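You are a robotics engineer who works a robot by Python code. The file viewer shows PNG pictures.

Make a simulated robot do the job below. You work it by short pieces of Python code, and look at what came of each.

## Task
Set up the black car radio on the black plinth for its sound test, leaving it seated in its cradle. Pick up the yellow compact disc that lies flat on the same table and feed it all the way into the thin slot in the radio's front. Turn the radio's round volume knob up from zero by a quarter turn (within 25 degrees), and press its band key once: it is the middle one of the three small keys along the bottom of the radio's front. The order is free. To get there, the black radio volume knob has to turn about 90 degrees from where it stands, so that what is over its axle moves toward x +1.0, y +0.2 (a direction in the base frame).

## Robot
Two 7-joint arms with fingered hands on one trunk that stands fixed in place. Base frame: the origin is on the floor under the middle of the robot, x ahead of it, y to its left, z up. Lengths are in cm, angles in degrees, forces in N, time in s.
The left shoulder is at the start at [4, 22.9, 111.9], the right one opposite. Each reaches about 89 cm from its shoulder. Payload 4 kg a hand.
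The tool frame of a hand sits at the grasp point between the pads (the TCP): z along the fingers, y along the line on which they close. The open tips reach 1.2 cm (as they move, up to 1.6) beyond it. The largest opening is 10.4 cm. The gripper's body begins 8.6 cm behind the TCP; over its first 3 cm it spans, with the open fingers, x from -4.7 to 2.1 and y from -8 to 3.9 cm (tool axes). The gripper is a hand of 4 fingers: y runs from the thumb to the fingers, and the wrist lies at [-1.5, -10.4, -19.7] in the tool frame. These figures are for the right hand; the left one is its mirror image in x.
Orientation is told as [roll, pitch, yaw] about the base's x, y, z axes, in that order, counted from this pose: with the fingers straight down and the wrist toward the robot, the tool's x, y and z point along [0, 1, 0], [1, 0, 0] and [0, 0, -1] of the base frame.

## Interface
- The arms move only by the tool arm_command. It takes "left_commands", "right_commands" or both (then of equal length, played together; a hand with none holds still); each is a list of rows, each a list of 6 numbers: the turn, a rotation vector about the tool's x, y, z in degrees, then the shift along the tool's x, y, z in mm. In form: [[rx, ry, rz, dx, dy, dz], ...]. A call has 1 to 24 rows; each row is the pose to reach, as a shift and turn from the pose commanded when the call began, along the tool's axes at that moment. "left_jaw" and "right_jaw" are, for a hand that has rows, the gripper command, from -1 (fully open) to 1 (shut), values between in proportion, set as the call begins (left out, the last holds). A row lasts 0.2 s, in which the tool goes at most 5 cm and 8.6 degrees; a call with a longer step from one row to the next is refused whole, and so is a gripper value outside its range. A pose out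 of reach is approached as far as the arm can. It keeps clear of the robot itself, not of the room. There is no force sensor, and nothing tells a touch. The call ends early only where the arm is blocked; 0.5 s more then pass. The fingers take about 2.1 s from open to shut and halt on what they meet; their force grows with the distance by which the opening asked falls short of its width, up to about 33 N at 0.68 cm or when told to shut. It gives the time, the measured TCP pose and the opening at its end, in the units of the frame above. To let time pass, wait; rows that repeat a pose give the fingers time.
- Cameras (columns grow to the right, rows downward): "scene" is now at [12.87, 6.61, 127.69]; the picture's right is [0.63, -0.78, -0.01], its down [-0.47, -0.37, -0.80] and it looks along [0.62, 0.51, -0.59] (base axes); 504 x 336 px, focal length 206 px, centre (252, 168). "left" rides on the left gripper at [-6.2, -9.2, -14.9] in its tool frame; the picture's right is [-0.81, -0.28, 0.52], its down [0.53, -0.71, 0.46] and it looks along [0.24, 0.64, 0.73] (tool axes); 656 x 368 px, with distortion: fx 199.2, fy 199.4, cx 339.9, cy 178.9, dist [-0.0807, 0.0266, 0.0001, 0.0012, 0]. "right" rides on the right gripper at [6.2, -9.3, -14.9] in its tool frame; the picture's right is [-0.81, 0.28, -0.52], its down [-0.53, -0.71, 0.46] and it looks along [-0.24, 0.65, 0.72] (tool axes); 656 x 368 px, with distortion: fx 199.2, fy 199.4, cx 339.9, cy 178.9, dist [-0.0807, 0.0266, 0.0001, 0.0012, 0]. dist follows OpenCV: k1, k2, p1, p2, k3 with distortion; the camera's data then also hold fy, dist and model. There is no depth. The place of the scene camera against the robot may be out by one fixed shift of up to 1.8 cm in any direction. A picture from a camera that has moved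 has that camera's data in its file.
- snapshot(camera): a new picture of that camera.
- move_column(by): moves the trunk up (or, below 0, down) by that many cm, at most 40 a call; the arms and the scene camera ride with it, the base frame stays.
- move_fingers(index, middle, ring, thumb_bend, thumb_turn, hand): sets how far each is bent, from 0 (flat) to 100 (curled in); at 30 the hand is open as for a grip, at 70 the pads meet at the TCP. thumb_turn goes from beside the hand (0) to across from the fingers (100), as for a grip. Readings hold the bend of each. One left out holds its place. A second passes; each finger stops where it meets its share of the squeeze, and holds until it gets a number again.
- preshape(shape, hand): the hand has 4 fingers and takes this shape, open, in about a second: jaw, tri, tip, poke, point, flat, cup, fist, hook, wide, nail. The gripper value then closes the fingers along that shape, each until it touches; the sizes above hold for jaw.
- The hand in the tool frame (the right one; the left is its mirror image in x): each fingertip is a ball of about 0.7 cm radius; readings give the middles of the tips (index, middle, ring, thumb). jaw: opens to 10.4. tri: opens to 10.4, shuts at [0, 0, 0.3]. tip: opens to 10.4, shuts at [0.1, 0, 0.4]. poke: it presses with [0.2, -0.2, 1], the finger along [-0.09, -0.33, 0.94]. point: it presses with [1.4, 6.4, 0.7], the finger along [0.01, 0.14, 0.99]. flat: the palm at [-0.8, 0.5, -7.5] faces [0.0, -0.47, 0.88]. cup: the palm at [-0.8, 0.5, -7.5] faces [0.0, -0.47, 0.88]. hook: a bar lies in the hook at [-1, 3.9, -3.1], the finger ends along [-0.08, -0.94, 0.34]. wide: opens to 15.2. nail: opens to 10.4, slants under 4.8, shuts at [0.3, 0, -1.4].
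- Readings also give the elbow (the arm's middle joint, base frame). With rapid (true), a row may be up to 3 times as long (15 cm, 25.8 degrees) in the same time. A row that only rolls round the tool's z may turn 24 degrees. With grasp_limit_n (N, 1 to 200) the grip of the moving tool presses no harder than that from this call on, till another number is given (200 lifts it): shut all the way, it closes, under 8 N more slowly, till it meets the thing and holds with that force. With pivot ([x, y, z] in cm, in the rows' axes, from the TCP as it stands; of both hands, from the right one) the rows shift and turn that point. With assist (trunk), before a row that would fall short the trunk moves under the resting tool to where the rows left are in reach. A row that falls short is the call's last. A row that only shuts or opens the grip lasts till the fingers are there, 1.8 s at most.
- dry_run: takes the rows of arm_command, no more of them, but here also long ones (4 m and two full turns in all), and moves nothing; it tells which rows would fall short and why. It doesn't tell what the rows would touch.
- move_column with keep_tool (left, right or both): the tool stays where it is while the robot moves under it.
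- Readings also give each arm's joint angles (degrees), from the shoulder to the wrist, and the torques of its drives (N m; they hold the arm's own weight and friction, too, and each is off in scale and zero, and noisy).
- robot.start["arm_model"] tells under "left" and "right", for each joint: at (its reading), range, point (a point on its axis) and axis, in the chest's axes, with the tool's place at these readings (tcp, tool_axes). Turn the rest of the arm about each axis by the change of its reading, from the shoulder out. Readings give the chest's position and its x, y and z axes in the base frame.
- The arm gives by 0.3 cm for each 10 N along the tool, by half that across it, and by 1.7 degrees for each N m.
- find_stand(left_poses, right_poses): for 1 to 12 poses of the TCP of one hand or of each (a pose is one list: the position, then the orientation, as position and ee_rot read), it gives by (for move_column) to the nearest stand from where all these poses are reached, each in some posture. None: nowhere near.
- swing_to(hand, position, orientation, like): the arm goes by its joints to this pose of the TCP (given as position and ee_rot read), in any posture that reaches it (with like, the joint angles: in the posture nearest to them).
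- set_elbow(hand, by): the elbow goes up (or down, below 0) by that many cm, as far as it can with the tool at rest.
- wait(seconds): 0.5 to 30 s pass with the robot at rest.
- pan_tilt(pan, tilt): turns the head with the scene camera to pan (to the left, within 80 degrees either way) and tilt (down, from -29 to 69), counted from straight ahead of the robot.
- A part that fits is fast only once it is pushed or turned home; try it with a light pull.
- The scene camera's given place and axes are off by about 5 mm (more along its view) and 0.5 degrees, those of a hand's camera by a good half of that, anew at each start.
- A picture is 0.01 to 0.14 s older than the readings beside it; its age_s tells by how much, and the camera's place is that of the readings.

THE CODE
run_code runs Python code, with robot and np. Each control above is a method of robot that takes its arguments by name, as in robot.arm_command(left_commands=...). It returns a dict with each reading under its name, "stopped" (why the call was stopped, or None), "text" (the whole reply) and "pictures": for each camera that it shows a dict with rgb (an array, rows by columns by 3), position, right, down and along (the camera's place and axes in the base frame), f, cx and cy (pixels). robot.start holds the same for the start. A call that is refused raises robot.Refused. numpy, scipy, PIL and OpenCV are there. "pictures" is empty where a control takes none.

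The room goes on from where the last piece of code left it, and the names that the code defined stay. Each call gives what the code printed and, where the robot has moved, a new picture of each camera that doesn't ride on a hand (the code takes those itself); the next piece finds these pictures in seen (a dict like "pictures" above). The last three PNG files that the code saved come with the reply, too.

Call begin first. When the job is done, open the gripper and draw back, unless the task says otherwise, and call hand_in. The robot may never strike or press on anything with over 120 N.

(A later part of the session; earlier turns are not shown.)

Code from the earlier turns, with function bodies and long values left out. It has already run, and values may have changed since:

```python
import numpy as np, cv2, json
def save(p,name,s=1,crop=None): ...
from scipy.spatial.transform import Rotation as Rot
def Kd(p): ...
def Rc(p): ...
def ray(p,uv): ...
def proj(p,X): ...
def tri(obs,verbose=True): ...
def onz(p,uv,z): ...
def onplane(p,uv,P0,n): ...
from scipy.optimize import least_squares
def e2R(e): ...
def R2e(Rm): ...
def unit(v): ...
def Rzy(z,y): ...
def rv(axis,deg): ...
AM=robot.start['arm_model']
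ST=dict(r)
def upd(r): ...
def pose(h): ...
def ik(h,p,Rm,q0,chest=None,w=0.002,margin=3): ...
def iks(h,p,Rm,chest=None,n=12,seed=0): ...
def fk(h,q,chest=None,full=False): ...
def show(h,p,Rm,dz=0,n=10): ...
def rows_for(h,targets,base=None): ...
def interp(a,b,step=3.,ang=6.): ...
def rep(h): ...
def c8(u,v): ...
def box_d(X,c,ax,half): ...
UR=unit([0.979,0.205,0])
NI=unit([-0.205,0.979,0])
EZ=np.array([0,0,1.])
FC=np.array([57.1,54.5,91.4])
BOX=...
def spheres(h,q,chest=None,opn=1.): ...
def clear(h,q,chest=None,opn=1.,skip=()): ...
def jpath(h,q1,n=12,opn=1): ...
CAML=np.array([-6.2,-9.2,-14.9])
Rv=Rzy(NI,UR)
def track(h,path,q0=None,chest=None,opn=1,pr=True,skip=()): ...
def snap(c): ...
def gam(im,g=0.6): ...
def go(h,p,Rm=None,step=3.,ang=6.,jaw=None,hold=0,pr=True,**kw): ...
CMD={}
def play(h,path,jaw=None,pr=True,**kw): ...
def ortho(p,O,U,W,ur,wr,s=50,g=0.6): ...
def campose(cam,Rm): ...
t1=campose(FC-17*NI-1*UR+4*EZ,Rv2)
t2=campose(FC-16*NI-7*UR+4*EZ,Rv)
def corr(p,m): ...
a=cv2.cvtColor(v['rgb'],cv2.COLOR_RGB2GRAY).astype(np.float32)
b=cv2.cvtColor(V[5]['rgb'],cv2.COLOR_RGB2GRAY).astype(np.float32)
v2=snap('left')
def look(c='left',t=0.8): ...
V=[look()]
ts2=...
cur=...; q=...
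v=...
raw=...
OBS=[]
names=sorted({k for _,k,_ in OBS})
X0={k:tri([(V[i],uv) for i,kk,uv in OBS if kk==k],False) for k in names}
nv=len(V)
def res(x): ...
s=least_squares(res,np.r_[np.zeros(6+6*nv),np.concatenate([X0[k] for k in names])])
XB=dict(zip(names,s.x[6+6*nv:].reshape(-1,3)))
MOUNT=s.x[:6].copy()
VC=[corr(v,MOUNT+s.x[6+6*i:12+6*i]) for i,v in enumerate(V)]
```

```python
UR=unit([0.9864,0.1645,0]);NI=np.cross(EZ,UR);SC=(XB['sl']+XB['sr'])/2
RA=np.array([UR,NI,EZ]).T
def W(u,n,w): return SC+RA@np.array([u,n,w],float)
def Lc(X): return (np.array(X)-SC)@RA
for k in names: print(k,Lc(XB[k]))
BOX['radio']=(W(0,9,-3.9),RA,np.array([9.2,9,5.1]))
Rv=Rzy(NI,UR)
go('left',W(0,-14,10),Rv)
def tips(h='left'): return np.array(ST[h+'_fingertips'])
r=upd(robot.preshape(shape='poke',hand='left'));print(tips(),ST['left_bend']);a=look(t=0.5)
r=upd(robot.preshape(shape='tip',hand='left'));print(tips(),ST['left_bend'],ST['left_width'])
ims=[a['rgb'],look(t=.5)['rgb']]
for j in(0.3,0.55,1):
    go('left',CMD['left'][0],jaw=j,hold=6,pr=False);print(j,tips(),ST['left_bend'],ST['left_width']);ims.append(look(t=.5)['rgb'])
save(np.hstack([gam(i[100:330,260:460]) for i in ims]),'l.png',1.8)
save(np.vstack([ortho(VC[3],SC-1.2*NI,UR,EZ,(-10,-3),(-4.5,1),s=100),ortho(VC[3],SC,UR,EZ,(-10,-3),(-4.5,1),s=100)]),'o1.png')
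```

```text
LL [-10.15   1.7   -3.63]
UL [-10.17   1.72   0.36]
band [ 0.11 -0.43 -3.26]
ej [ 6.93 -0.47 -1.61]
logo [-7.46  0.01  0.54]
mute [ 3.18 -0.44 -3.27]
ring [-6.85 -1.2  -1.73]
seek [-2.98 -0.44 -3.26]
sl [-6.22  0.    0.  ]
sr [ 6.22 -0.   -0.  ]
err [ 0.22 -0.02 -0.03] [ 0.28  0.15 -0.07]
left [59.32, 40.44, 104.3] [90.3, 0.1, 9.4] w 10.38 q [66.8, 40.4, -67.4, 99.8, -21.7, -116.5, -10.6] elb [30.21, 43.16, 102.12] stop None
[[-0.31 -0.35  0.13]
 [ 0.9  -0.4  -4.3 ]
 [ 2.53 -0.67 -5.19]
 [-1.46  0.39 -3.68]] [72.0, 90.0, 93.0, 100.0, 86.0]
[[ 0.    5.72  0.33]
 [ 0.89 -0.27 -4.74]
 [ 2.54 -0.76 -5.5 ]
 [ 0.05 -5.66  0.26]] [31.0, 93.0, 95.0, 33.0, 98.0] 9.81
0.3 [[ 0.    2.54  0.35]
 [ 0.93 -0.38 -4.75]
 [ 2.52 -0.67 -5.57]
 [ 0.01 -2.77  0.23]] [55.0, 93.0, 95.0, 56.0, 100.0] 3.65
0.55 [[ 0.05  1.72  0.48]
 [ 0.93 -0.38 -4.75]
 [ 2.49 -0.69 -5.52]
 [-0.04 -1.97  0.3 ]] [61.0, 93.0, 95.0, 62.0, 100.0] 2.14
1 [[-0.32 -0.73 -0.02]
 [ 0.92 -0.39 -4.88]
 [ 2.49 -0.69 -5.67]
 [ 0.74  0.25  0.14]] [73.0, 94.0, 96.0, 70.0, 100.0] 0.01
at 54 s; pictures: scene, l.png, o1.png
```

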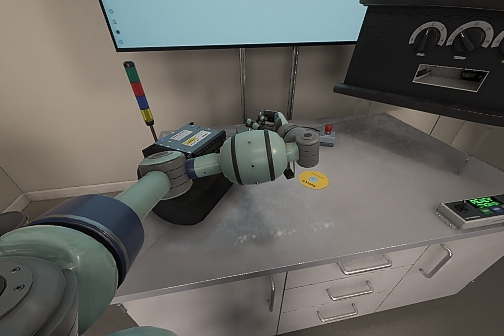

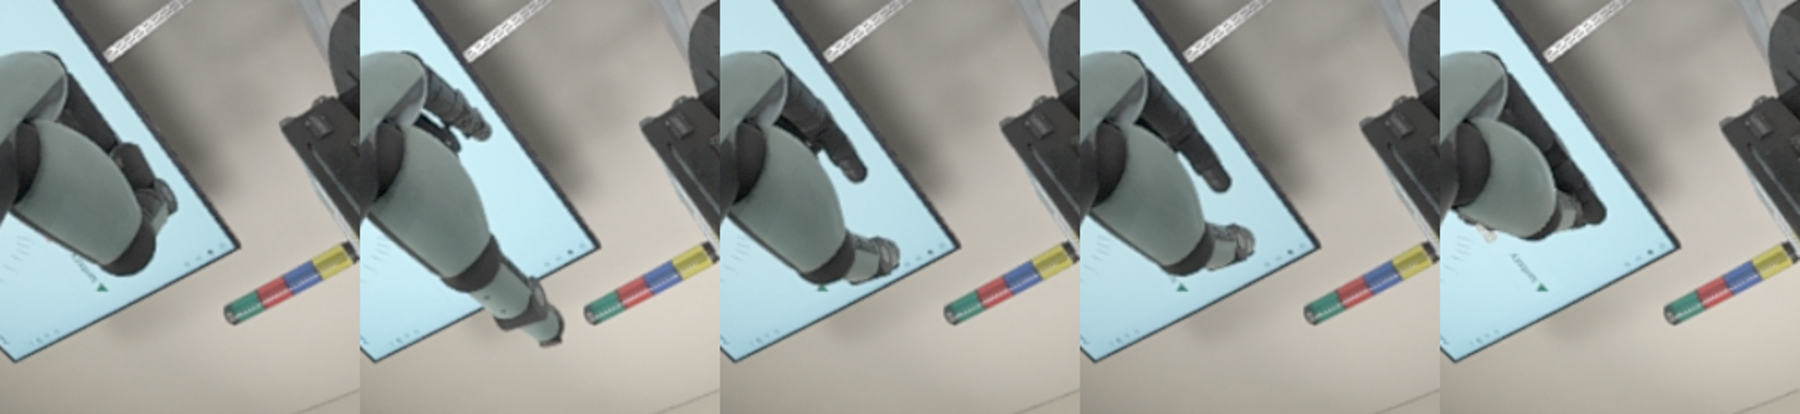

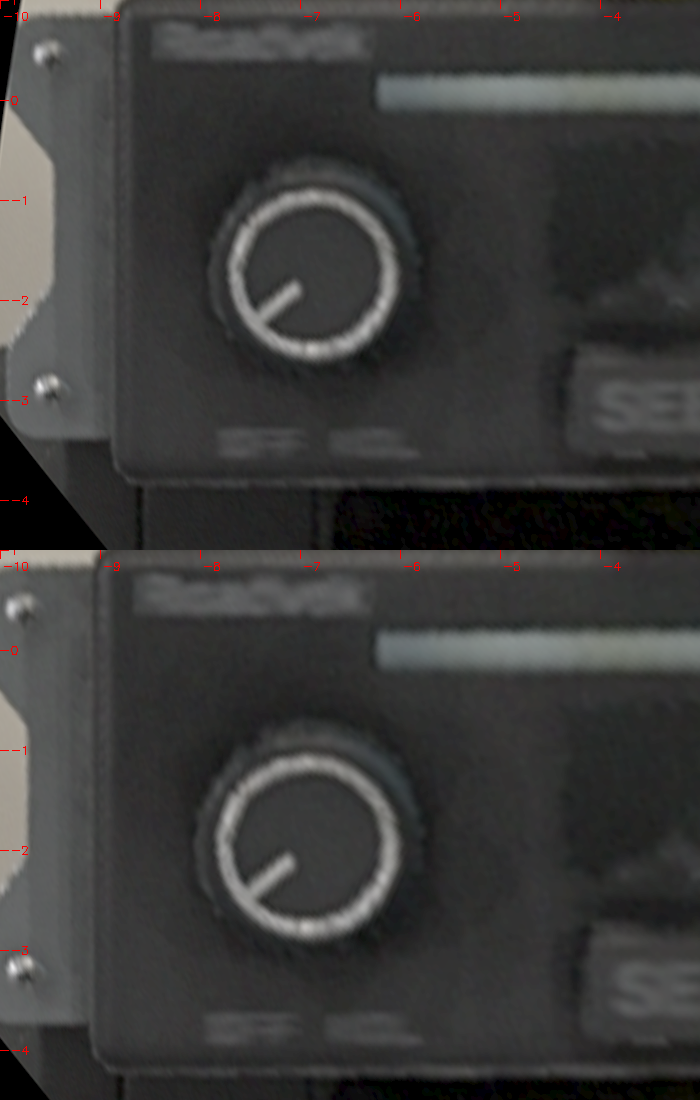

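```python
KN=W(-6.85,0,-1.73)
def Rk(th): return Rzy(NI,-(np.cos(np.radians(th))*UR+np.sin(np.radians(th))*EZ))
def pk(th,n): return KN+n*NI+Rk(th)@np.array([0,0.12,0]),Rk(th)
for dz in(0,8):
    ch=np.array(ST['chest position'])+[0,0,dz]
    print('dz',dz)
    q=track('left',[pk(140,-8),pk(140,-1.2)]+[pk(t,-1.2) for t in(120,100,80,60,45)]+[pk(45,-6)],chest=ch,opn=.3,skip=('f','th','f1'))
path=interp(CMD['left'],pk(140,-8),8,20)+[pk(140,-1.2)]+[pk(t,-1.2) for t in(120,100,80,60,45)]+[pk(45,-6)]
print(robot.dry_run(left_commands=rows_for('left',path,CMD['left']))['text'])
```

```text
dz 0
[51. 45. 93.] [  94.   51. -114.  108.   33. -112.    3.] 0.09 (9.6, 'palm2', 'plinth')
[50. 52. 93.] [  96.   60. -117.  109.   28. -105.   -2.] 0.0 (5.3, 'palm2', 'plinth')
[50. 52. 93.] [  98.   58. -115.  103.   42. -105.  -19.] 0.01 (4.9, 'palm2', 'plinth')
[50. 52. 92.] [  98.   54. -115.   94.   53. -108.  -36.] 0.01 (4.4, 'palm2', 'plinth')
[50. 52. 92.] [  97.   49. -116.   84.   63. -112.  -52.] 0.01 (4.0, 'palm2', 'plinth')
[50. 52. 93.] [ 101.   40. -129.   74.   78. -112.  -68.] 0.02 (3.7, 'palm2', 'plinth')
[50. 52. 93.] [ 102.   33. -141.   66.   89. -112.  -81.] 0.02 (3.6, 'palm2', 'plinth')
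[51. 47. 93.] [ 103.   26. -144.   66.   96. -112.  -78.] 0.01 (6.9, 'palm2', 'plinth')
dz 8
[51. 45. 93.] [  70.   50.  -95.  102.   17. -112.   -2.] 0.1 (9.6, 'palm2', 'plinth')
[50. 52. 93.] [  70.   59.  -96.  102.   15. -104.   -4.] 0.0 (5.3, 'palm2', 'plinth')
[50. 52. 93.] [  73.   57.  -95.   97.   28. -105.  -21.] 0.01 (4.9, 'palm2', 'plinth')
[50. 52. 92.] [  75.   53.  -95.   89.   40. -108.  -38.] 0.01 (4.4, 'palm2', 'plinth')
[50. 52. 92.] [  77.   48.  -98.   79.   50. -112.  -54.] 0.01 (4.0, 'palm2', 'plinth')
[50. 52. 93.] [  84.   40. -115.   67.   66. -112.  -68.] 0.02 (3.7, 'palm2', 'plinth')
[50. 52. 93.] [  87.   33. -128.   57.   78. -112.  -81.] 0.02 (3.6, 'palm2', 'plinth')
[51. 47. 93.] [  89.   27. -132.   57.   86. -112.  -77.] 0.01 (6.9, 'palm2', 'plinth')
every row is in reach
left fingertips at the last pose, as now bent (base frame): [[51.1, 47.3, 93.1], [52.7, 42.6, 92.2], [54.1, 42.1, 91.2], [51.4, 47.3, 92.0]]
at 56 s; pictures: scene
```

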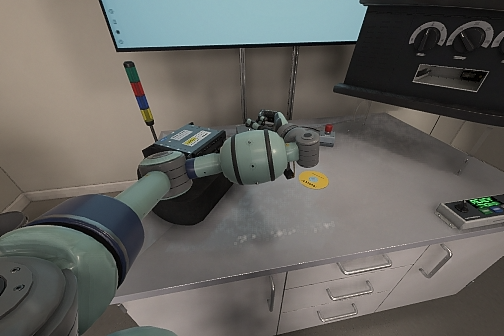

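```python
def ik_e(h,p,Rm,q0,chest=None,j3=None):
    rg=np.array(AM[h]['range']); q0=np.clip(q0,rg[:,0]+1.1,rg[:,1]-1.1)
    def f(q):
        pp,RR=fk(h,q,chest)
        return np.r_[pp-p,Rot.from_matrix(RR@Rm.T).as_rotvec()*20,0.05*(q[2]-j3)]
    s=least_squares(f,q0,bounds=(rg[:,0]+1,rg[:,1]-1),max_nfev=80)
    return s.x,np.linalg.norm(s.fun[:6])
for dz in(0,8):
    ch=np.array(ST['chest position'])+[0,0,dz]
    for j3 in(20,0,-30,-60):
        q=np.array([40,10,j3,100,-60,-80,-40.])
        for t in(130,85,40):
            q,e=ik_e('left',*pk(t,-1.2),q,ch,j3);print(dz,t,q.round(0),round(e,2),fk('left',q,ch,True)[2][3].round(0),clear('left',q,ch,.3,('f','th','f1','palm2','th0','palm')))
```

```text
0 130 [  30.   -6.   20.  106.  -59.  -80. -100.] 0.0 [24. 20. 84.] (6.4, 'fore0', 'table')
0 85 [  41.   -2.   20.   87.  -71. -102. -130.] 0.0 [29. 22. 88.] (7.2, 'fore0', 'table')
0 40 [  49.    0.   22.   63.  -89. -114. -157.] 0.02 [32. 24. 91.] (10.0, 'fore0', 'table')
0 130 [  26.   18.    0.  106.  -41. -100.  -84.] 0.0 [21. 33. 84.] (2.5, 'fore0', 'table')
0 85 [  39.   10.    6.   87.  -56. -114. -124.] 0.05 [27. 29. 87.] (5.9, 'fore0', 'table')
0 40 [  48.    0.   21.   64.  -89. -114. -157.] 0.22 [32. 24. 91.] (9.7, 'fore0', 'table')
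0 130 [  34.   45.  -29.  106.  -11. -114.  -55.] 0.05 [20. 46. 92.] (5.5, 'fore0.5', 'plinth')
0 85 [  88.   53. -100.   87.   53. -114.  -53.] 1.16 [ 27.  49. 111.] (10.4, 'fore0.5', 'radio')
0 40 [ 100.   34. -137.   65.   86. -114.  -85.] 1.12 [ 34.  40. 115.] (10.6, 'flange', 'plinth')
0 130 [  55.   58.  -61.  106.   11. -114.  -33.] 0.07 [ 21.  51. 101.] (9.3, 'fore0.5', 'plinth')
0 85 [  90.   52. -103.   87.   54. -114.  -52.] 0.68 [ 27.  48. 111.] (10.7, 'fore0.5', 'radio')
0 40 [ 100.   33. -138.   65.   87. -114.  -86.] 0.82 [ 34.  40. 115.] (10.6, 'flange', 'plinth')
8 130 [ 23.  -5.  20. 100. -59. -74. -89.] 0.0 [20. 21. 89.] (11.3, 'cam', 'plinth')
8 85 [  35.   -2.   20.   82.  -67.  -98. -120.] 0.0 [26. 23. 93.] (12.6, 'flange', 'radio')
8 40 [  45.    2.   20.   54.  -81. -113. -144.] 0.0 [30. 25. 98.] (10.5, 'flange', 'plinth')
8 130 [ 19.  16.   0. 100. -43. -92. -74.] 0.0 [18. 32. 90.] (8.6, 'fore0.5', 'plinth')
8 85 [  32.   14.    0.   82.  -45. -112. -110.] 0.0 [25. 31. 93.] (10.8, 'fore0.5', 'plinth')
8 40 [  45.    3.   17.   54.  -78. -114. -144.] 0.19 [30. 26. 98.] (10.5, 'flange', 'plinth')
8 130 [  27.   42.  -30.  100.  -15. -107.  -48.] 0.0 [18. 45. 98.] (8.3, 'fore0.5', 'plinth')
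8 85 [  65.   50.  -79.   82.   36. -114.  -56.] 1.09 [ 26.  47. 110.] (10.8, 'fore0.5', 'radio')
8 40 [  84.   34. -122.   54.   74. -114.  -87.] 1.19 [ 34.  40. 115.] (10.4, 'flange', 'plinth')
8 130 [  45.   55.  -60.  100.    5. -108.  -28.] 0.0 [ 21.  49. 106.] (11.3, 'cam', 'plinth')
8 85 [  68.   50.  -84.   82.   39. -114.  -54.] 0.5 [ 27.  47. 111.] (11.1, 'fore0.5', 'radio')
8 40 [  84.   33. -124.   54.   75. -114.  -87.] 0.82 [ 34.  39. 115.] (10.4, 'flange', 'plinth')
at 56 s; pictures: none, as the robot has not moved
```

```python
go('left',CMD['left'][0],jaw=0.35,hold=4,pr=False)
r=upd(robot.move_column(by=8));CMD.clear();rep('left')
go('left',*pk(130,-12))
r=upd(robot.set_elbow(hand='left',by=8));CMD.clear();rep('left')
go('left',*pk(130,-4.0))
a=look();print(tips(),ST['left_width'])
def tipsW(h='left'): p,Rm=pose(h);return p+tips(h)@Rm.T
print(Lc(tipsW())-Lc(KN))
def mark(p,pts,crop,s=4,g=.6,col=(255,0,0)):
    im=gam(p['rgb'],g)[crop[1]:crop[3],crop[0]:crop[2]];im=cv2.resize(im,None,fx=s,fy=s,interpolation=cv2.INTER_CUBIC)
    if len(pts):
        for uv in proj(p,pts): cv2.circle(im,(int(round((uv[0]-crop[0]+.5)*s-.5)),int(round((uv[1]-crop[1]+.5)*s-.5))),2,col,-1)
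    return im
RADP=np.array([XB[k] for k in names])
save(mark(corr(a,MOUNT),np.vstack([RADP,tipsW()]),(280,80,520,330)),'l.png')
```

```text
left [59.14, 40.36, 112.18] [90.3, 0.2, 9.5] w 3.1 q [66.5, 40.4, -67.4, 100.1, -22.0, -116.8, -10.5] elb [29.99, 43.19, 109.89] stop None
err [ 0.06 -0.16  0.27] [-0.17 -0.13 -0.24]
left [52.15, 41.15, 92.78] [89.7, 49.9, 9.0] w 3.1 q [34.8, 31.2, -40.1, 98.0, -20.8, -116.7, -46.3] elb [23.12, 38.96, 96.22] stop None
left [52.15, 41.15, 92.8] [89.6, 49.8, 9.0] w 3.1 q [34.8, 31.2, -40.1, 98.1, -20.7, -116.7, -46.3] elb [23.44, 39.07, 96.09] stop None
err [ 0.26  0.14 -0.03] [-0.11 -0.12  0.19]
left [51.03, 49.35, 92.48] [89.8, 49.9, 9.5] w 3.1 q [29.9, 40.4, -34.0, 99.5, -15.5, -109.5, -46.3] elb [19.79, 44.0, 97.78] stop None
[[ 0.    2.44  0.42]
 [ 0.88 -0.42 -4.71]
 [ 2.54 -0.74 -5.54]
 [ 0.   -2.47  0.3 ]] 3.1
[[ 1.95 -3.47 -2.  ]
 [ 0.78 -8.59  0.76]
 [ 1.84 -9.42  2.08]
 [-1.22 -3.58  1.75]]
at 67 s; pictures: scene, l.png
```

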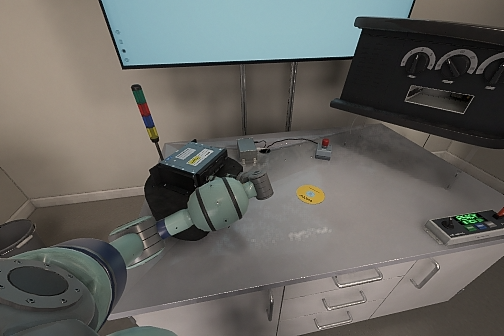

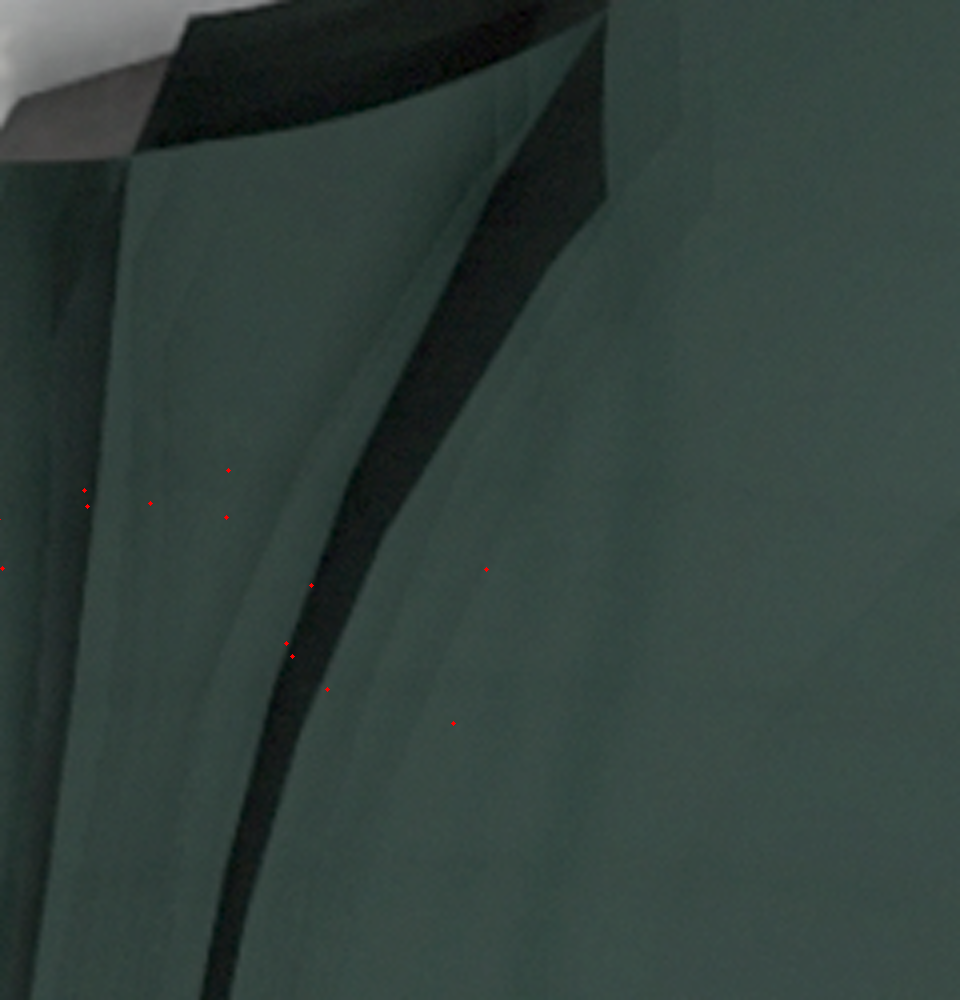

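```python
print(ST['left_joint torques'])
go('left',*pk(130,-7))
r=upd(robot.set_elbow(hand='left',by=-10));CMD.clear();rep('left');print(r['text'][:200])
a=look();save(gam(a['rgb']),'l.png',2)
```

```text
[15.05, 7.02, 6.37, 4.85, -0.76, -0.02, 0.04]
err [ 0.1   0.06 -0.06] [-0.03 -0.21  0.01]
left [51.37, 46.31, 92.45] [89.9, 49.8, 9.4] w 3.1 q [31.5, 36.9, -36.2, 99.2, -17.8, -112.2, -46.3] elb [20.99, 42.27, 97.01] stop None
left [51.38, 46.36, 92.41] [89.8, 49.9, 9.5] w 3.1 q [20.7, 5.1, 0.5, 99.1, -53.3, -90.6, -76.2] elb [18.96, 26.06, 89.02] stop None
clock: 69.1
left_position: [51.38, 46.36, 92.41]
left_ee_rot: [89.8, 49.9, 9.5]
left_width: 3.1
left_shape: tip
left_bend: [57.0, 93.0, 95.0, 58.0, 100.0]
left_fingertips: [[0.0, 2.44, 0.42], [0.88, -
at 70 s; pictures: scene, l.png
```

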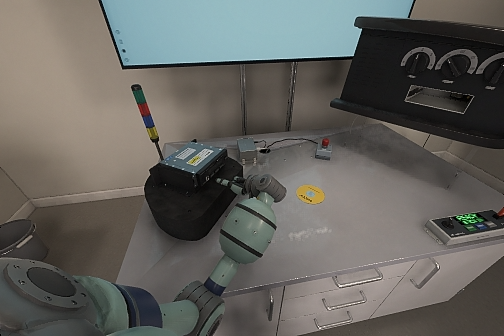

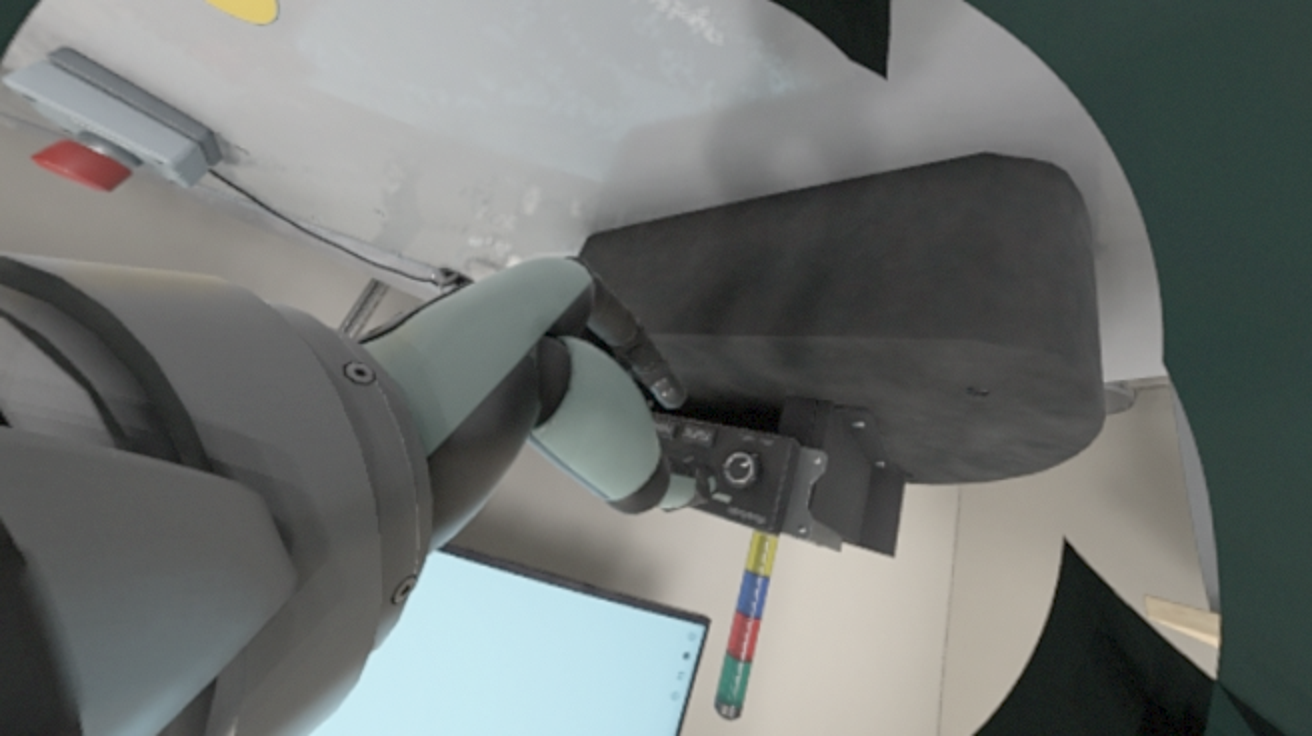

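```python
go('left',*pk(120,-3.2))
a=look();print(Lc(tipsW())-Lc(KN))
save(mark(corr(a,MOUNT),np.vstack([RADP,tipsW()]),(280,130,460,300),s=6),'l.png')
path=[pk(120,-1.2)]+[pk(t,-1.2) for t in(105,90,75,60,45,28)]+[pk(28,-5)]
print(robot.dry_run(left_commands=rows_for('left',path,CMD['left']))['text'])
q=track('left',path,opn=.3,skip=('f','th','f1'))
```

```text
err [-0.    0.11 -0.03] [ 0.02 -0.1  -0.07]
left [50.62, 50.1, 92.47] [90.0, 59.9, 9.4] w 3.1 q [22.5, 12.1, 0.2, 97.1, -45.3, -97.3, -83.5] elb [19.63, 30.04, 90.12] stop None
[[ 1.31 -2.66 -2.25]
 [ 0.64 -7.79  0.67]
 [ 1.92 -8.62  1.78]
 [-1.15 -2.79  2.  ]]
every row is in reach
left fingertips at the last pose, as now bent (base frame): [[48.6, 48.3, 91.4], [52.3, 43.8, 91.9], [53.4, 43.2, 90.6], [52.9, 49.0, 93.7]]
[50. 52. 93.] [ 22.  14.   2.  97. -44. -96. -84.] 0.0 (4.9, 'palm2', 'plinth')
[50. 52. 92.] [  26.   14.    1.   91.  -43. -104.  -95.] 0.01 (4.5, 'palm2', 'plinth')
[50. 52. 92.] [  31.   15.   -1.   84.  -43. -111. -105.] 0.01 (4.2, 'palm2', 'plinth')
[50. 52. 92.] [  35.    9.    5.   76.  -54. -112. -119.] 0.01 (3.9, 'palm2', 'plinth')
[50. 52. 93.] [  40.    5.   12.   67.  -66. -112. -131.] 0.01 (3.7, 'palm2', 'plinth')
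[50. 52. 93.] [  44.    2.   19.   57.  -78. -112. -141.] 0.01 (3.6, 'palm2', 'plinth')
[50. 52. 93.] [  49.   -0.   29.   45.  -93. -112. -150.] 0.02 (3.5, 'palm2', 'plinth')
[51. 48. 93.] [  51.   -6.   35.   45. -101. -112. -148.] 0.01 (6.0, 'palm2', 'plinth')
at 72 s; pictures: scene, l.png
```

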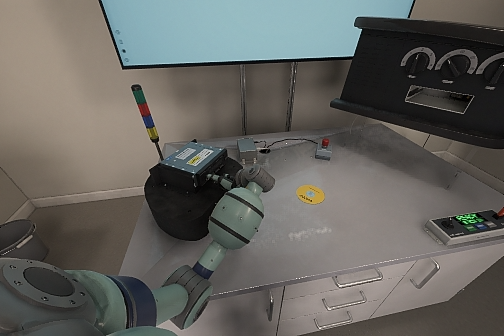

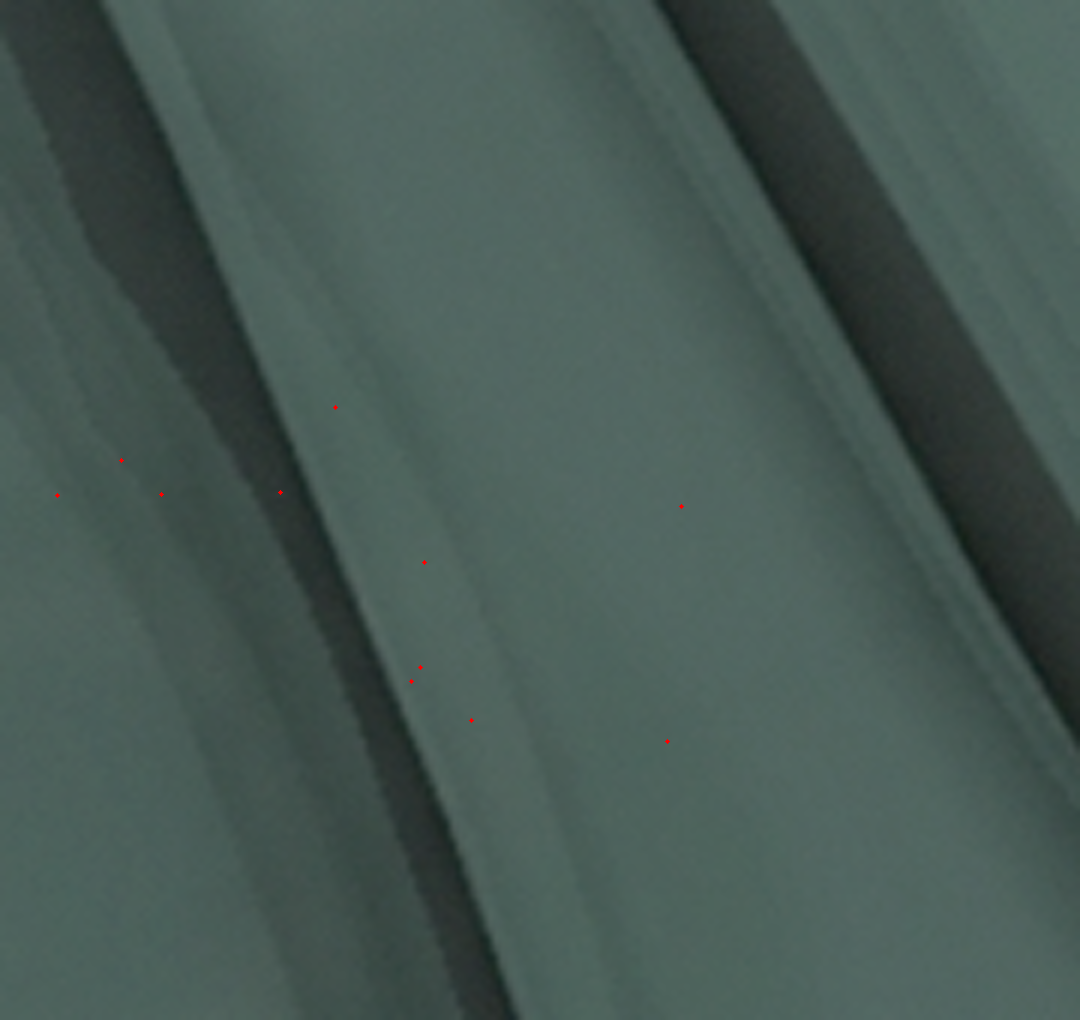

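```python
go('left',*pk(120,-1.25),step=0.5)
print(Lc(tipsW())-Lc(KN),ST['left_joint torques'])
go('left',*pk(120,-1.25),jaw=1,hold=7,grasp_limit_n=12)
print(tips(),Lc(tipsW())-Lc(KN),ST['left_joint torques'])
a=look('scene');save(mark(a,[],(170,140,290,220),s=8),'s.png')
```

```text
err [ 0.06  0.12 -0.06] [-0.13 -0.12  0.19]
left [50.36, 52.04, 92.44] [89.7, 59.9, 9.4] w 3.11 q [22.1, 13.6, 1.9, 96.9, -43.5, -95.8, -84.0] elb [19.26, 30.93, 90.25] stop None
[[ 1.36 -0.72 -2.28]
 [ 0.7  -5.84  0.65]
 [ 1.98 -6.67  1.76]
 [-1.1  -0.84  1.97]] [14.39, 5.87, 2.76, 7.04, -0.82, 0.38, -0.03]
err [ 0.07  0.11 -0.05] [-0.02 -0.21 -0.08]
left [50.37, 52.03, 92.45] [89.9, 59.8, 9.3] w 1.29 q [22.0, 13.7, 1.9, 97.0, -43.5, -95.8, -84.0] elb [19.26, 30.93, 90.25] stop None
[[-0.09  1.19  0.48]
 [ 0.9  -0.31 -5.46]
 [ 2.55 -0.59 -6.31]
 [-0.02 -1.82  0.28]] [[ 0.67 -0.67 -1.23]
 [ 0.76 -6.61  0.57]
 [ 2.04 -7.46  1.64]
 [-0.79 -0.87  1.41]] [14.66, 5.22, 2.61, 7.09, -1.13, 0.16, -0.01]
at 76 s; pictures: scene, s.png
```

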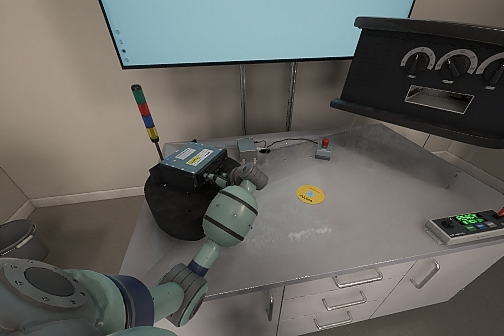

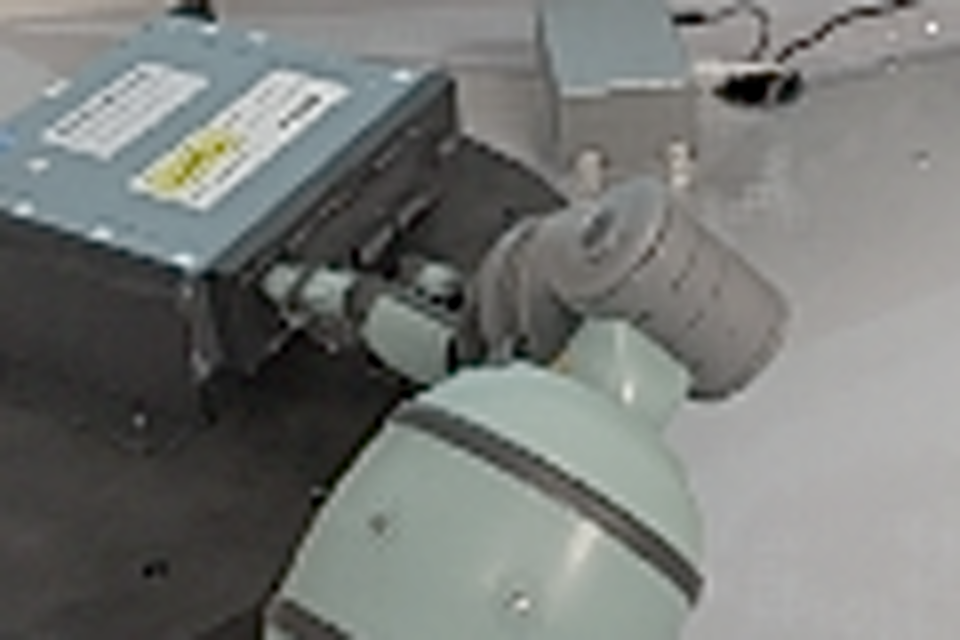

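```python
def pk2(th,n): return KN+n*NI+Rk(th)@np.array([0,0.2,0]),Rk(th)
for seg in [np.arange(116,74,-4),np.arange(72,27,-4)]:
    play('left',[pk2(t,-1.3) for t in seg])
    print(tips()[[0,3]],(Lc(tipsW())-Lc(KN))[[0,3]],ST['left_joint torques'])
go('left',*pk2(28,-1.3),jaw=0.35,hold=4)
print(tips()[[0,3]])
go('left',*pk2(28,-6),step=1)
a=look()
save(ortho(corr(a,MOUNT),SC-1.2*NI,UR,EZ,(-10,10),(-4.5,1.5),s=60),'o1.png')
save(gam(a['rgb']),'l.png',2)
```

```text
err [ 0.01  0.16 -0.06] [ 0.02  0.   -0.07]
left [50.22, 52.01, 92.35] [-90.1, 76.0, -170.7] w 1.35 q [34.8, 14.1, -1.2, 76.5, -46.1, -115.7, -115.2] elb [25.58, 31.09, 94.16] stop None
[[-0.08  1.32  0.47]
 [ 0.01 -1.73  0.17]] [[-0.4  -0.67 -1.52]
 [ 0.42 -0.97  1.42]] [19.31, 5.51, 1.15, 8.02, -1.6, -0.21, 0.01]
err [-0.01  0.08 -0.05] [-0.   -0.    0.13]
left [50.07, 51.91, 92.46] [-90.0, 28.0, -170.4] w 1.4 q [47.3, 3.7, 18.6, 45.5, -83.2, -116.7, -149.7] elb [31.31, 26.31, 98.61] stop None
[[ 0.04  1.3   0.54]
 [ 0.11 -1.74  0.22]] [[-1.3  -0.68 -0.79]
 [ 1.42 -0.99  0.58]] [23.46, 3.3, -1.83, 8.31, -2.09, -0.16, 0.1]
err [ 0.01  0.13 -0.  ] [0.17 0.03 0.03]
left [50.09, 51.96, 92.51] [-90.2, 28.0, -170.6] w 3.59 q [47.5, 3.8, 18.6, 45.0, -83.2, -116.6, -149.4] elb [31.33, 26.21, 98.82] stop None
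[[-0.01  2.4   0.36]
 [-0.04 -2.48  0.27]]
err [ 0.02  0.03 -0.14] [ 0.28 -0.06  0.17]
left [50.87, 47.22, 92.37] [-90.3, 28.1, -170.5] w 3.59 q [49.8, -3.9, 27.9, 44.2, -94.6, -115.7, -147.6] elb [31.87, 22.02, 99.49] stop None
at 87 s; pictures: scene, o1.png, l.png
```

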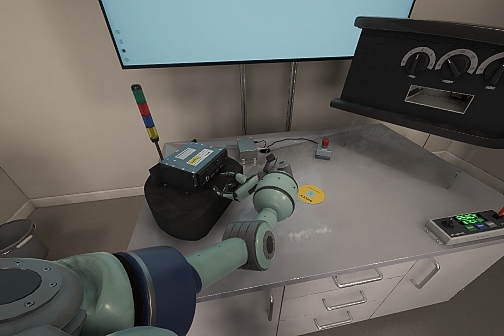

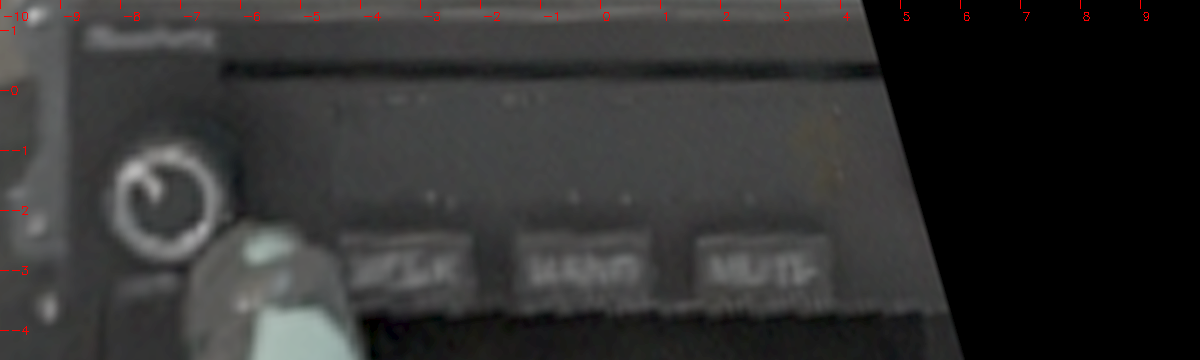

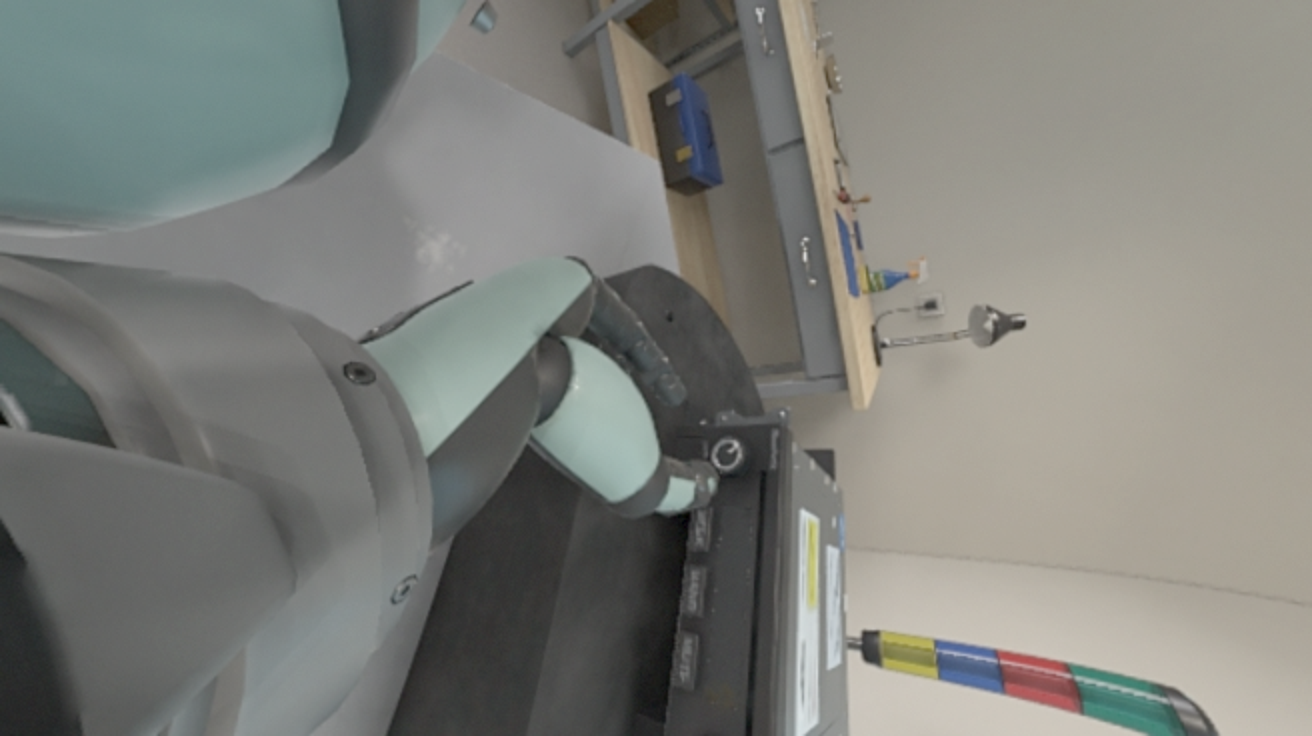

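```python
V.append(a)
def camgap(q,chest=None):
    p,Rm,pts=fk('left',q,chest,True);c=p+Rm@CAML;wr=p+Rm@np.array([1.5,-10.4,-19.7]);d=unit(pts[3]-wr)
    t=np.clip((c-wr)@d,0,25);return round(float(np.linalg.norm(c-wr-t*d)),1)
for v in V: print(camgap(v['st']['left_joint angles'],v['st']['chest position']),end=' ')
print('blocked',camgap([22.5,12.1,0.2,97.1,-45.3,-97.3,-83.5]),camgap([29.9,40.4,-34.0,99.5,-15.5,-109.5,-46.3]),'marginal',camgap([20.7,5.1,0.5,99.1,-53.3,-90.6,-76.2]))
def track(h,path,q0=None,chest=None,opn=1,pr=True,skip=()):
    q=np.array(ST[h+'_joint angles'] if q0 is None else q0,float)
    for i,(p,Rm) in enumerate(path):
        q,e=ik(h,p,Rm,q,chest,w=0.01,margin=0)
        if pr: print(p.round(0),q.round(0),round(e,2),clear(h,q,chest,opn,skip),'cg',camgap(q,chest) if h=='left' else '')
    return q
ts3=[(W(-2,-7,-1),rv(EZ,-10)@Rk(20)),(W(3,-7,1),rv(EZ,-30)@Rk(55)),(W(7,-6,1),rv(EZ,-40)@Rk(90)),(W(9,-5,4),rv(EZ,-35)@Rk(110))]
q=track('left',ts3,opn=.3)
```

```text
7.3 9.1 9.1 9.0 8.9 8.7 7.6 blocked 4.2 5.1 marginal 5.1
[56. 47. 93.] [  55.   -3.   25.   31.  -96. -112. -151.] 0.02 (3.7, 'f', 'plinth') cg 8.0
[61. 48. 95.] [  43.   -9.   22.   70.  -80.  -86. -153.] 0.03 (4.9, 'f', 'radio') cg 8.9
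[65. 49. 95.] [  40.  -10.   29.   85.  -53.  -68. -151.] 0.02 (4.5, 'f', 'radio') cg 9.1
[66. 51. 98.] [  44.  -11.   33.   85.  -46.  -62. -141.] 0.0 (4.0, 'f', 'radio') cg 9.1
at 87 s; pictures: none, as the robot has not moved
```

```python
for t in ts3:
    go('left',*t,pr=False);V.append(look());rep('left')
save(np.vstack([ortho(corr(v,MOUNT),SC,UR,EZ,(-12,12),(-5,2)) for v in V[6:9]]),'o1.png')
save(np.vstack([ortho(corr(v,MOUNT),SC,UR,EZ,(-12,12),(-5,2)) for v in V[9:]]),'o2.png')
```

```text
left [55.25, 46.95, 93.25] [-90.7, 21.1, -178.4] w 3.59 q [55.9, -1.9, 25.4, 29.6, -95.2, -113.6, -148.4] elb [34.39, 23.2, 102.88] stop None
LARGE ERR [-0.97  0.25  0.15] [ 0.29 -1.17  1.62] clock: 90.8
left_position: [59.94, 48.1, 95.48]
left_ee_rot: [-91.2, 56.0, 160.1]
left_width: 3.59
left_shape: tip
left_bend: [56.0, 93.0, 95.0, 56.0, 100.0]
left_fingertips: [[-0.01, 2.4, 0.36], [0.81, -0.43, -4.82], [2.55, -0.71, -5.52], [-0.04, -2.48, 0.27]]
left_joint angles: [40.1, -1.5, 9.7, 7
left [59.93, 48.13, 95.43] [-91.2, 56.0, 160.1] w 3.59 q [40.1, -1.5, 9.7, 71.2, -68.4, -95.1, -149.9] elb [28.62, 22.4, 95.52] stop None
LARGE ERR [-0.93  0.32  0.21] [ 0.3  -1.47  1.83] clock: 93.4
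left_position: [63.76, 49.82, 95.54]
left_ee_rot: [131.2, 88.5, 12.5]
left_width: 3.59
left_shape: tip
left_bend: [56.0, 93.0, 95.0, 56.0, 100.0]
left_fingertips: [[-0.01, 2.4, 0.36], [0.81, -0.43, -4.82], [2.55, -0.71, -5.52], [-0.04, -2.48, 0.27]]
left_joint angles: [32.9, 13.0, 0.0, 8
left [63.76, 49.82, 95.52] [137.1, 88.7, 18.2] w 3.59 q [32.9, 13.0, 0.0, 86.4, -31.8, -85.5, -129.5] elb [24.59, 30.6, 93.3] stop None
LARGE ERR [-1.33  0.3   0.13] [-0.07 -1.18  1.51] clock: 95.4
left_position: [65.17, 51.11, 98.46]
left_ee_rot: [91.2, 68.9, -22.9]
left_width: 3.59
left_shape: tip
left_bend: [56.0, 93.0, 95.0, 56.0, 100.0]
left_fingertips: [[-0.01, 2.4, 0.36], [0.81, -0.43, -4.82], [2.55, -0.71, -5.52], [-0.04, -2.48, 0.27]]
left_joint angles: [35.3, 12.8, 4.4, 8
left [65.17, 51.11, 98.44] [91.4, 69.0, -22.8] w 3.59 q [35.3, 12.8, 4.4, 87.6, -27.4, -79.0, -117.3] elb [25.74, 30.84, 94.16] stop None
at 96 s; pictures: scene, o1.png, o2.png
```

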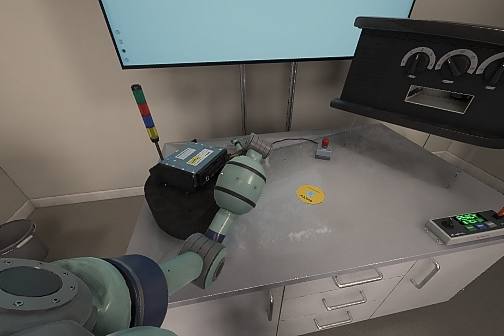

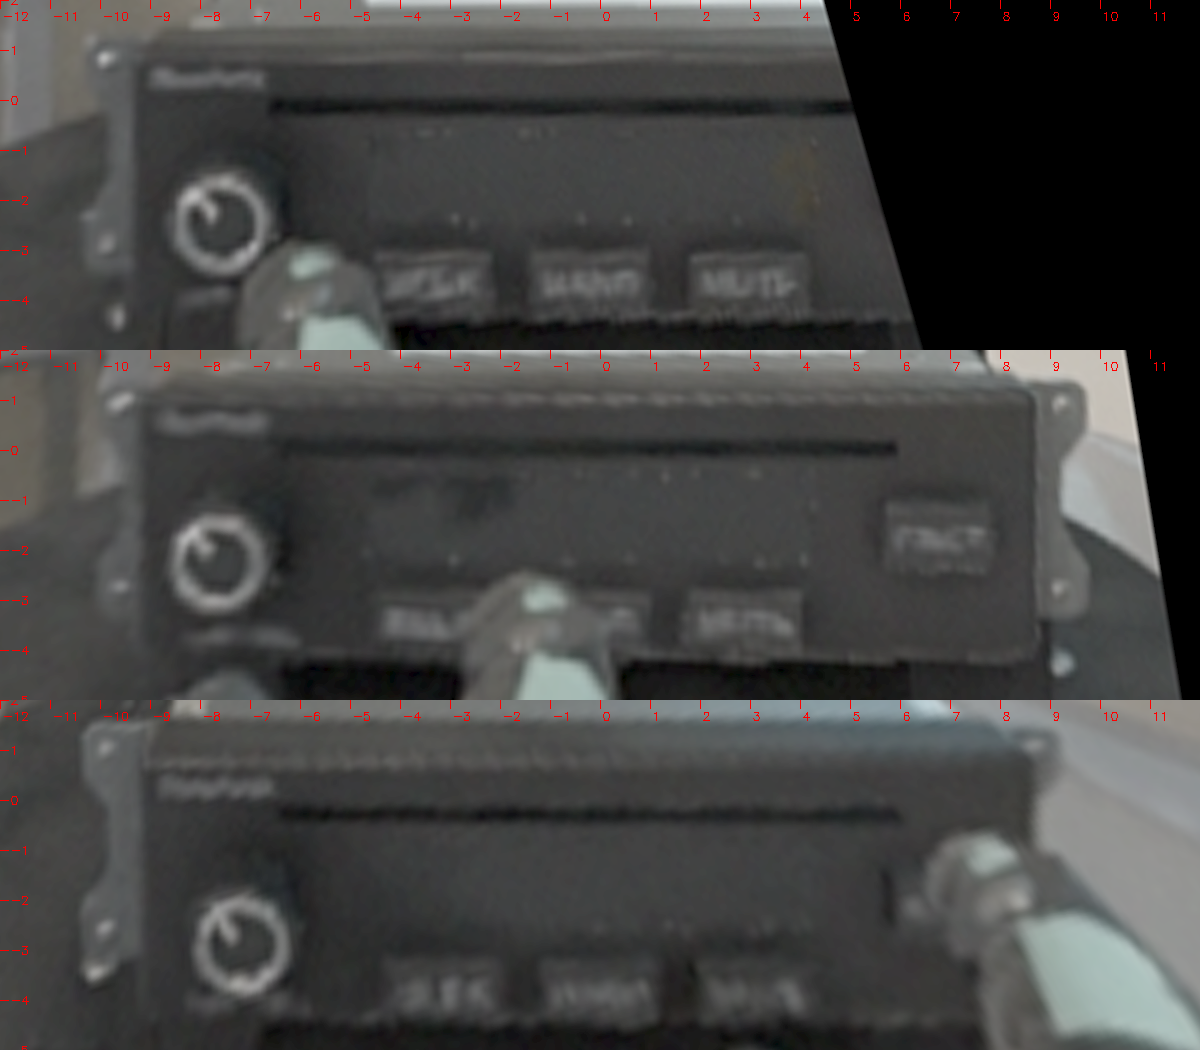

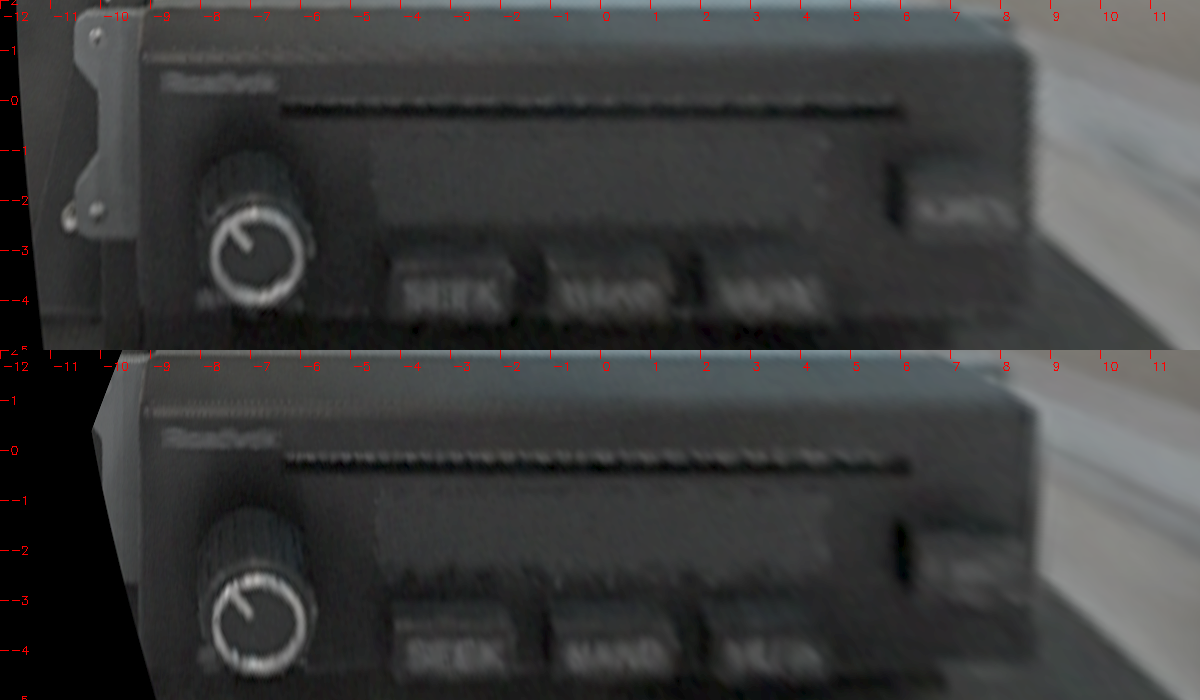

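```python
CMD.clear()
raw2={6:dict(sl=(270,105),ring=(220,224),band=(592,285),mute=(749,285),logo=(208,78),UL=(105,58),LL=(106,243)),
7:dict(sr=(897,98),ring=(218,213),mute=(746,272),ej=(941,191),logo=(212,71)),
8:dict(sl=(279,114),sr=(902,117),ring=(241,245),band=(601,295),seek=(446,294),logo=(216,88),UL=(105,47),LL=(104,229)),
9:dict(sl=(281,107),sr=(906,110),ring=(257,256),band=(612,296),seek=(451,295),ej=(968,211),logo=(220,82),UL=(96,36),LL=(97,210)),
10:dict(sl=(285,111),sr=(911,113),ring=(258,273),band=(616,307),seek=(456,306),logo=(222,88))}
for i,dd in raw2.items():
    for k,(x,y) in dd.items(): OBS.append((i,k,proj(corr(V[i],MOUNT),SC+UR*(-12+x/50)+EZ*(2-y/50))[0]))
nv=len(V)
def res(x):
    m=x[:6];pv_=x[6:6+6*nv].reshape(nv,6);X=dict(zip(names,x[6+6*nv:].reshape(-1,3)));C=[corr(v,m+pv_[i]) for i,v in enumerate(V)]
    return np.r_[np.concatenate([(proj(C[i],X[k])[0]-uv)/0.3 for i,k,uv in OBS]),m[:3]/0.25,m[3:]/0.3,(pv_/[.05,.05,.05,.13,.13,.13]).ravel()]
s=least_squares(res,np.r_[np.zeros(6+6*nv),np.concatenate([XB[k] for k in names])])
print('mount',s.x[:6],'rms',np.sqrt(np.mean((s.fun[:2*len(OBS)]*.3)**2)));print(s.x[6:6+6*nv].reshape(nv,6))
cov=np.linalg.inv(s.jac.T@s.jac);print(np.sqrt(np.diag(cov))[:6],np.sqrt(np.diag(cov))[-3:])
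XB2=dict(zip(names,s.x[6+6*nv:].reshape(-1,3)))
for k in names: print(k,XB2[k],Lc(XB2[k]))
```

```text
mount [ 0.11  0.16 -0.31 -0.08 -0.    0.02] rms 0.18328929506608313
[[ 0.03 -0.   -0.03  0.08  0.03  0.  ]
 [ 0.04  0.02 -0.03 -0.13  0.14  0.05]
 [-0.03  0.   -0.03  0.01 -0.04 -0.03]
 [-0.02 -0.04  0.02  0.1  -0.09  0.01]
 [-0.05 -0.01  0.06  0.06 -0.14 -0.  ]
 [ 0.03 -0.04 -0.02  0.03  0.07  0.04]
 [ 0.02  0.04  0.06 -0.06 -0.   -0.03]
 [-0.05  0.    0.02  0.02 -0.13  0.08]
 [ 0.05  0.   -0.05 -0.01  0.14 -0.06]
 [-0.03  0.01 -0.01  0.01  0.   -0.06]
 [ 0.01  0.03 -0.01 -0.11 -0.   -0.  ]]
[0.05 0.04 0.09 0.13 0.11 0.16] [0.04 0.07 0.05]
LL [46.3  54.24 90.67] [-10.35   1.7   -3.66]
UL [46.31 54.22 94.68] [-10.35   1.68   0.35]
band [56.81 53.83 91.01] [-0.05 -0.43 -3.32]
ej [63.62 54.95 92.67] [ 6.84 -0.45 -1.67]
logo [49.25 52.99 94.86] [-7.65 -0.02  0.53]
mute [59.87 54.34 91.01] [ 3.05 -0.43 -3.33]
ring [50.04 51.9  92.58] [-7.05 -1.23 -1.76]
seek [53.75 53.31 91.02] [-3.16 -0.44 -3.31]
sl [50.47 53.23 94.31] [-6.41  0.01 -0.02]
sr [62.82 55.27 94.3 ] [ 6.11 -0.   -0.04]
at 96 s; pictures: none, as the robot has not moved
```

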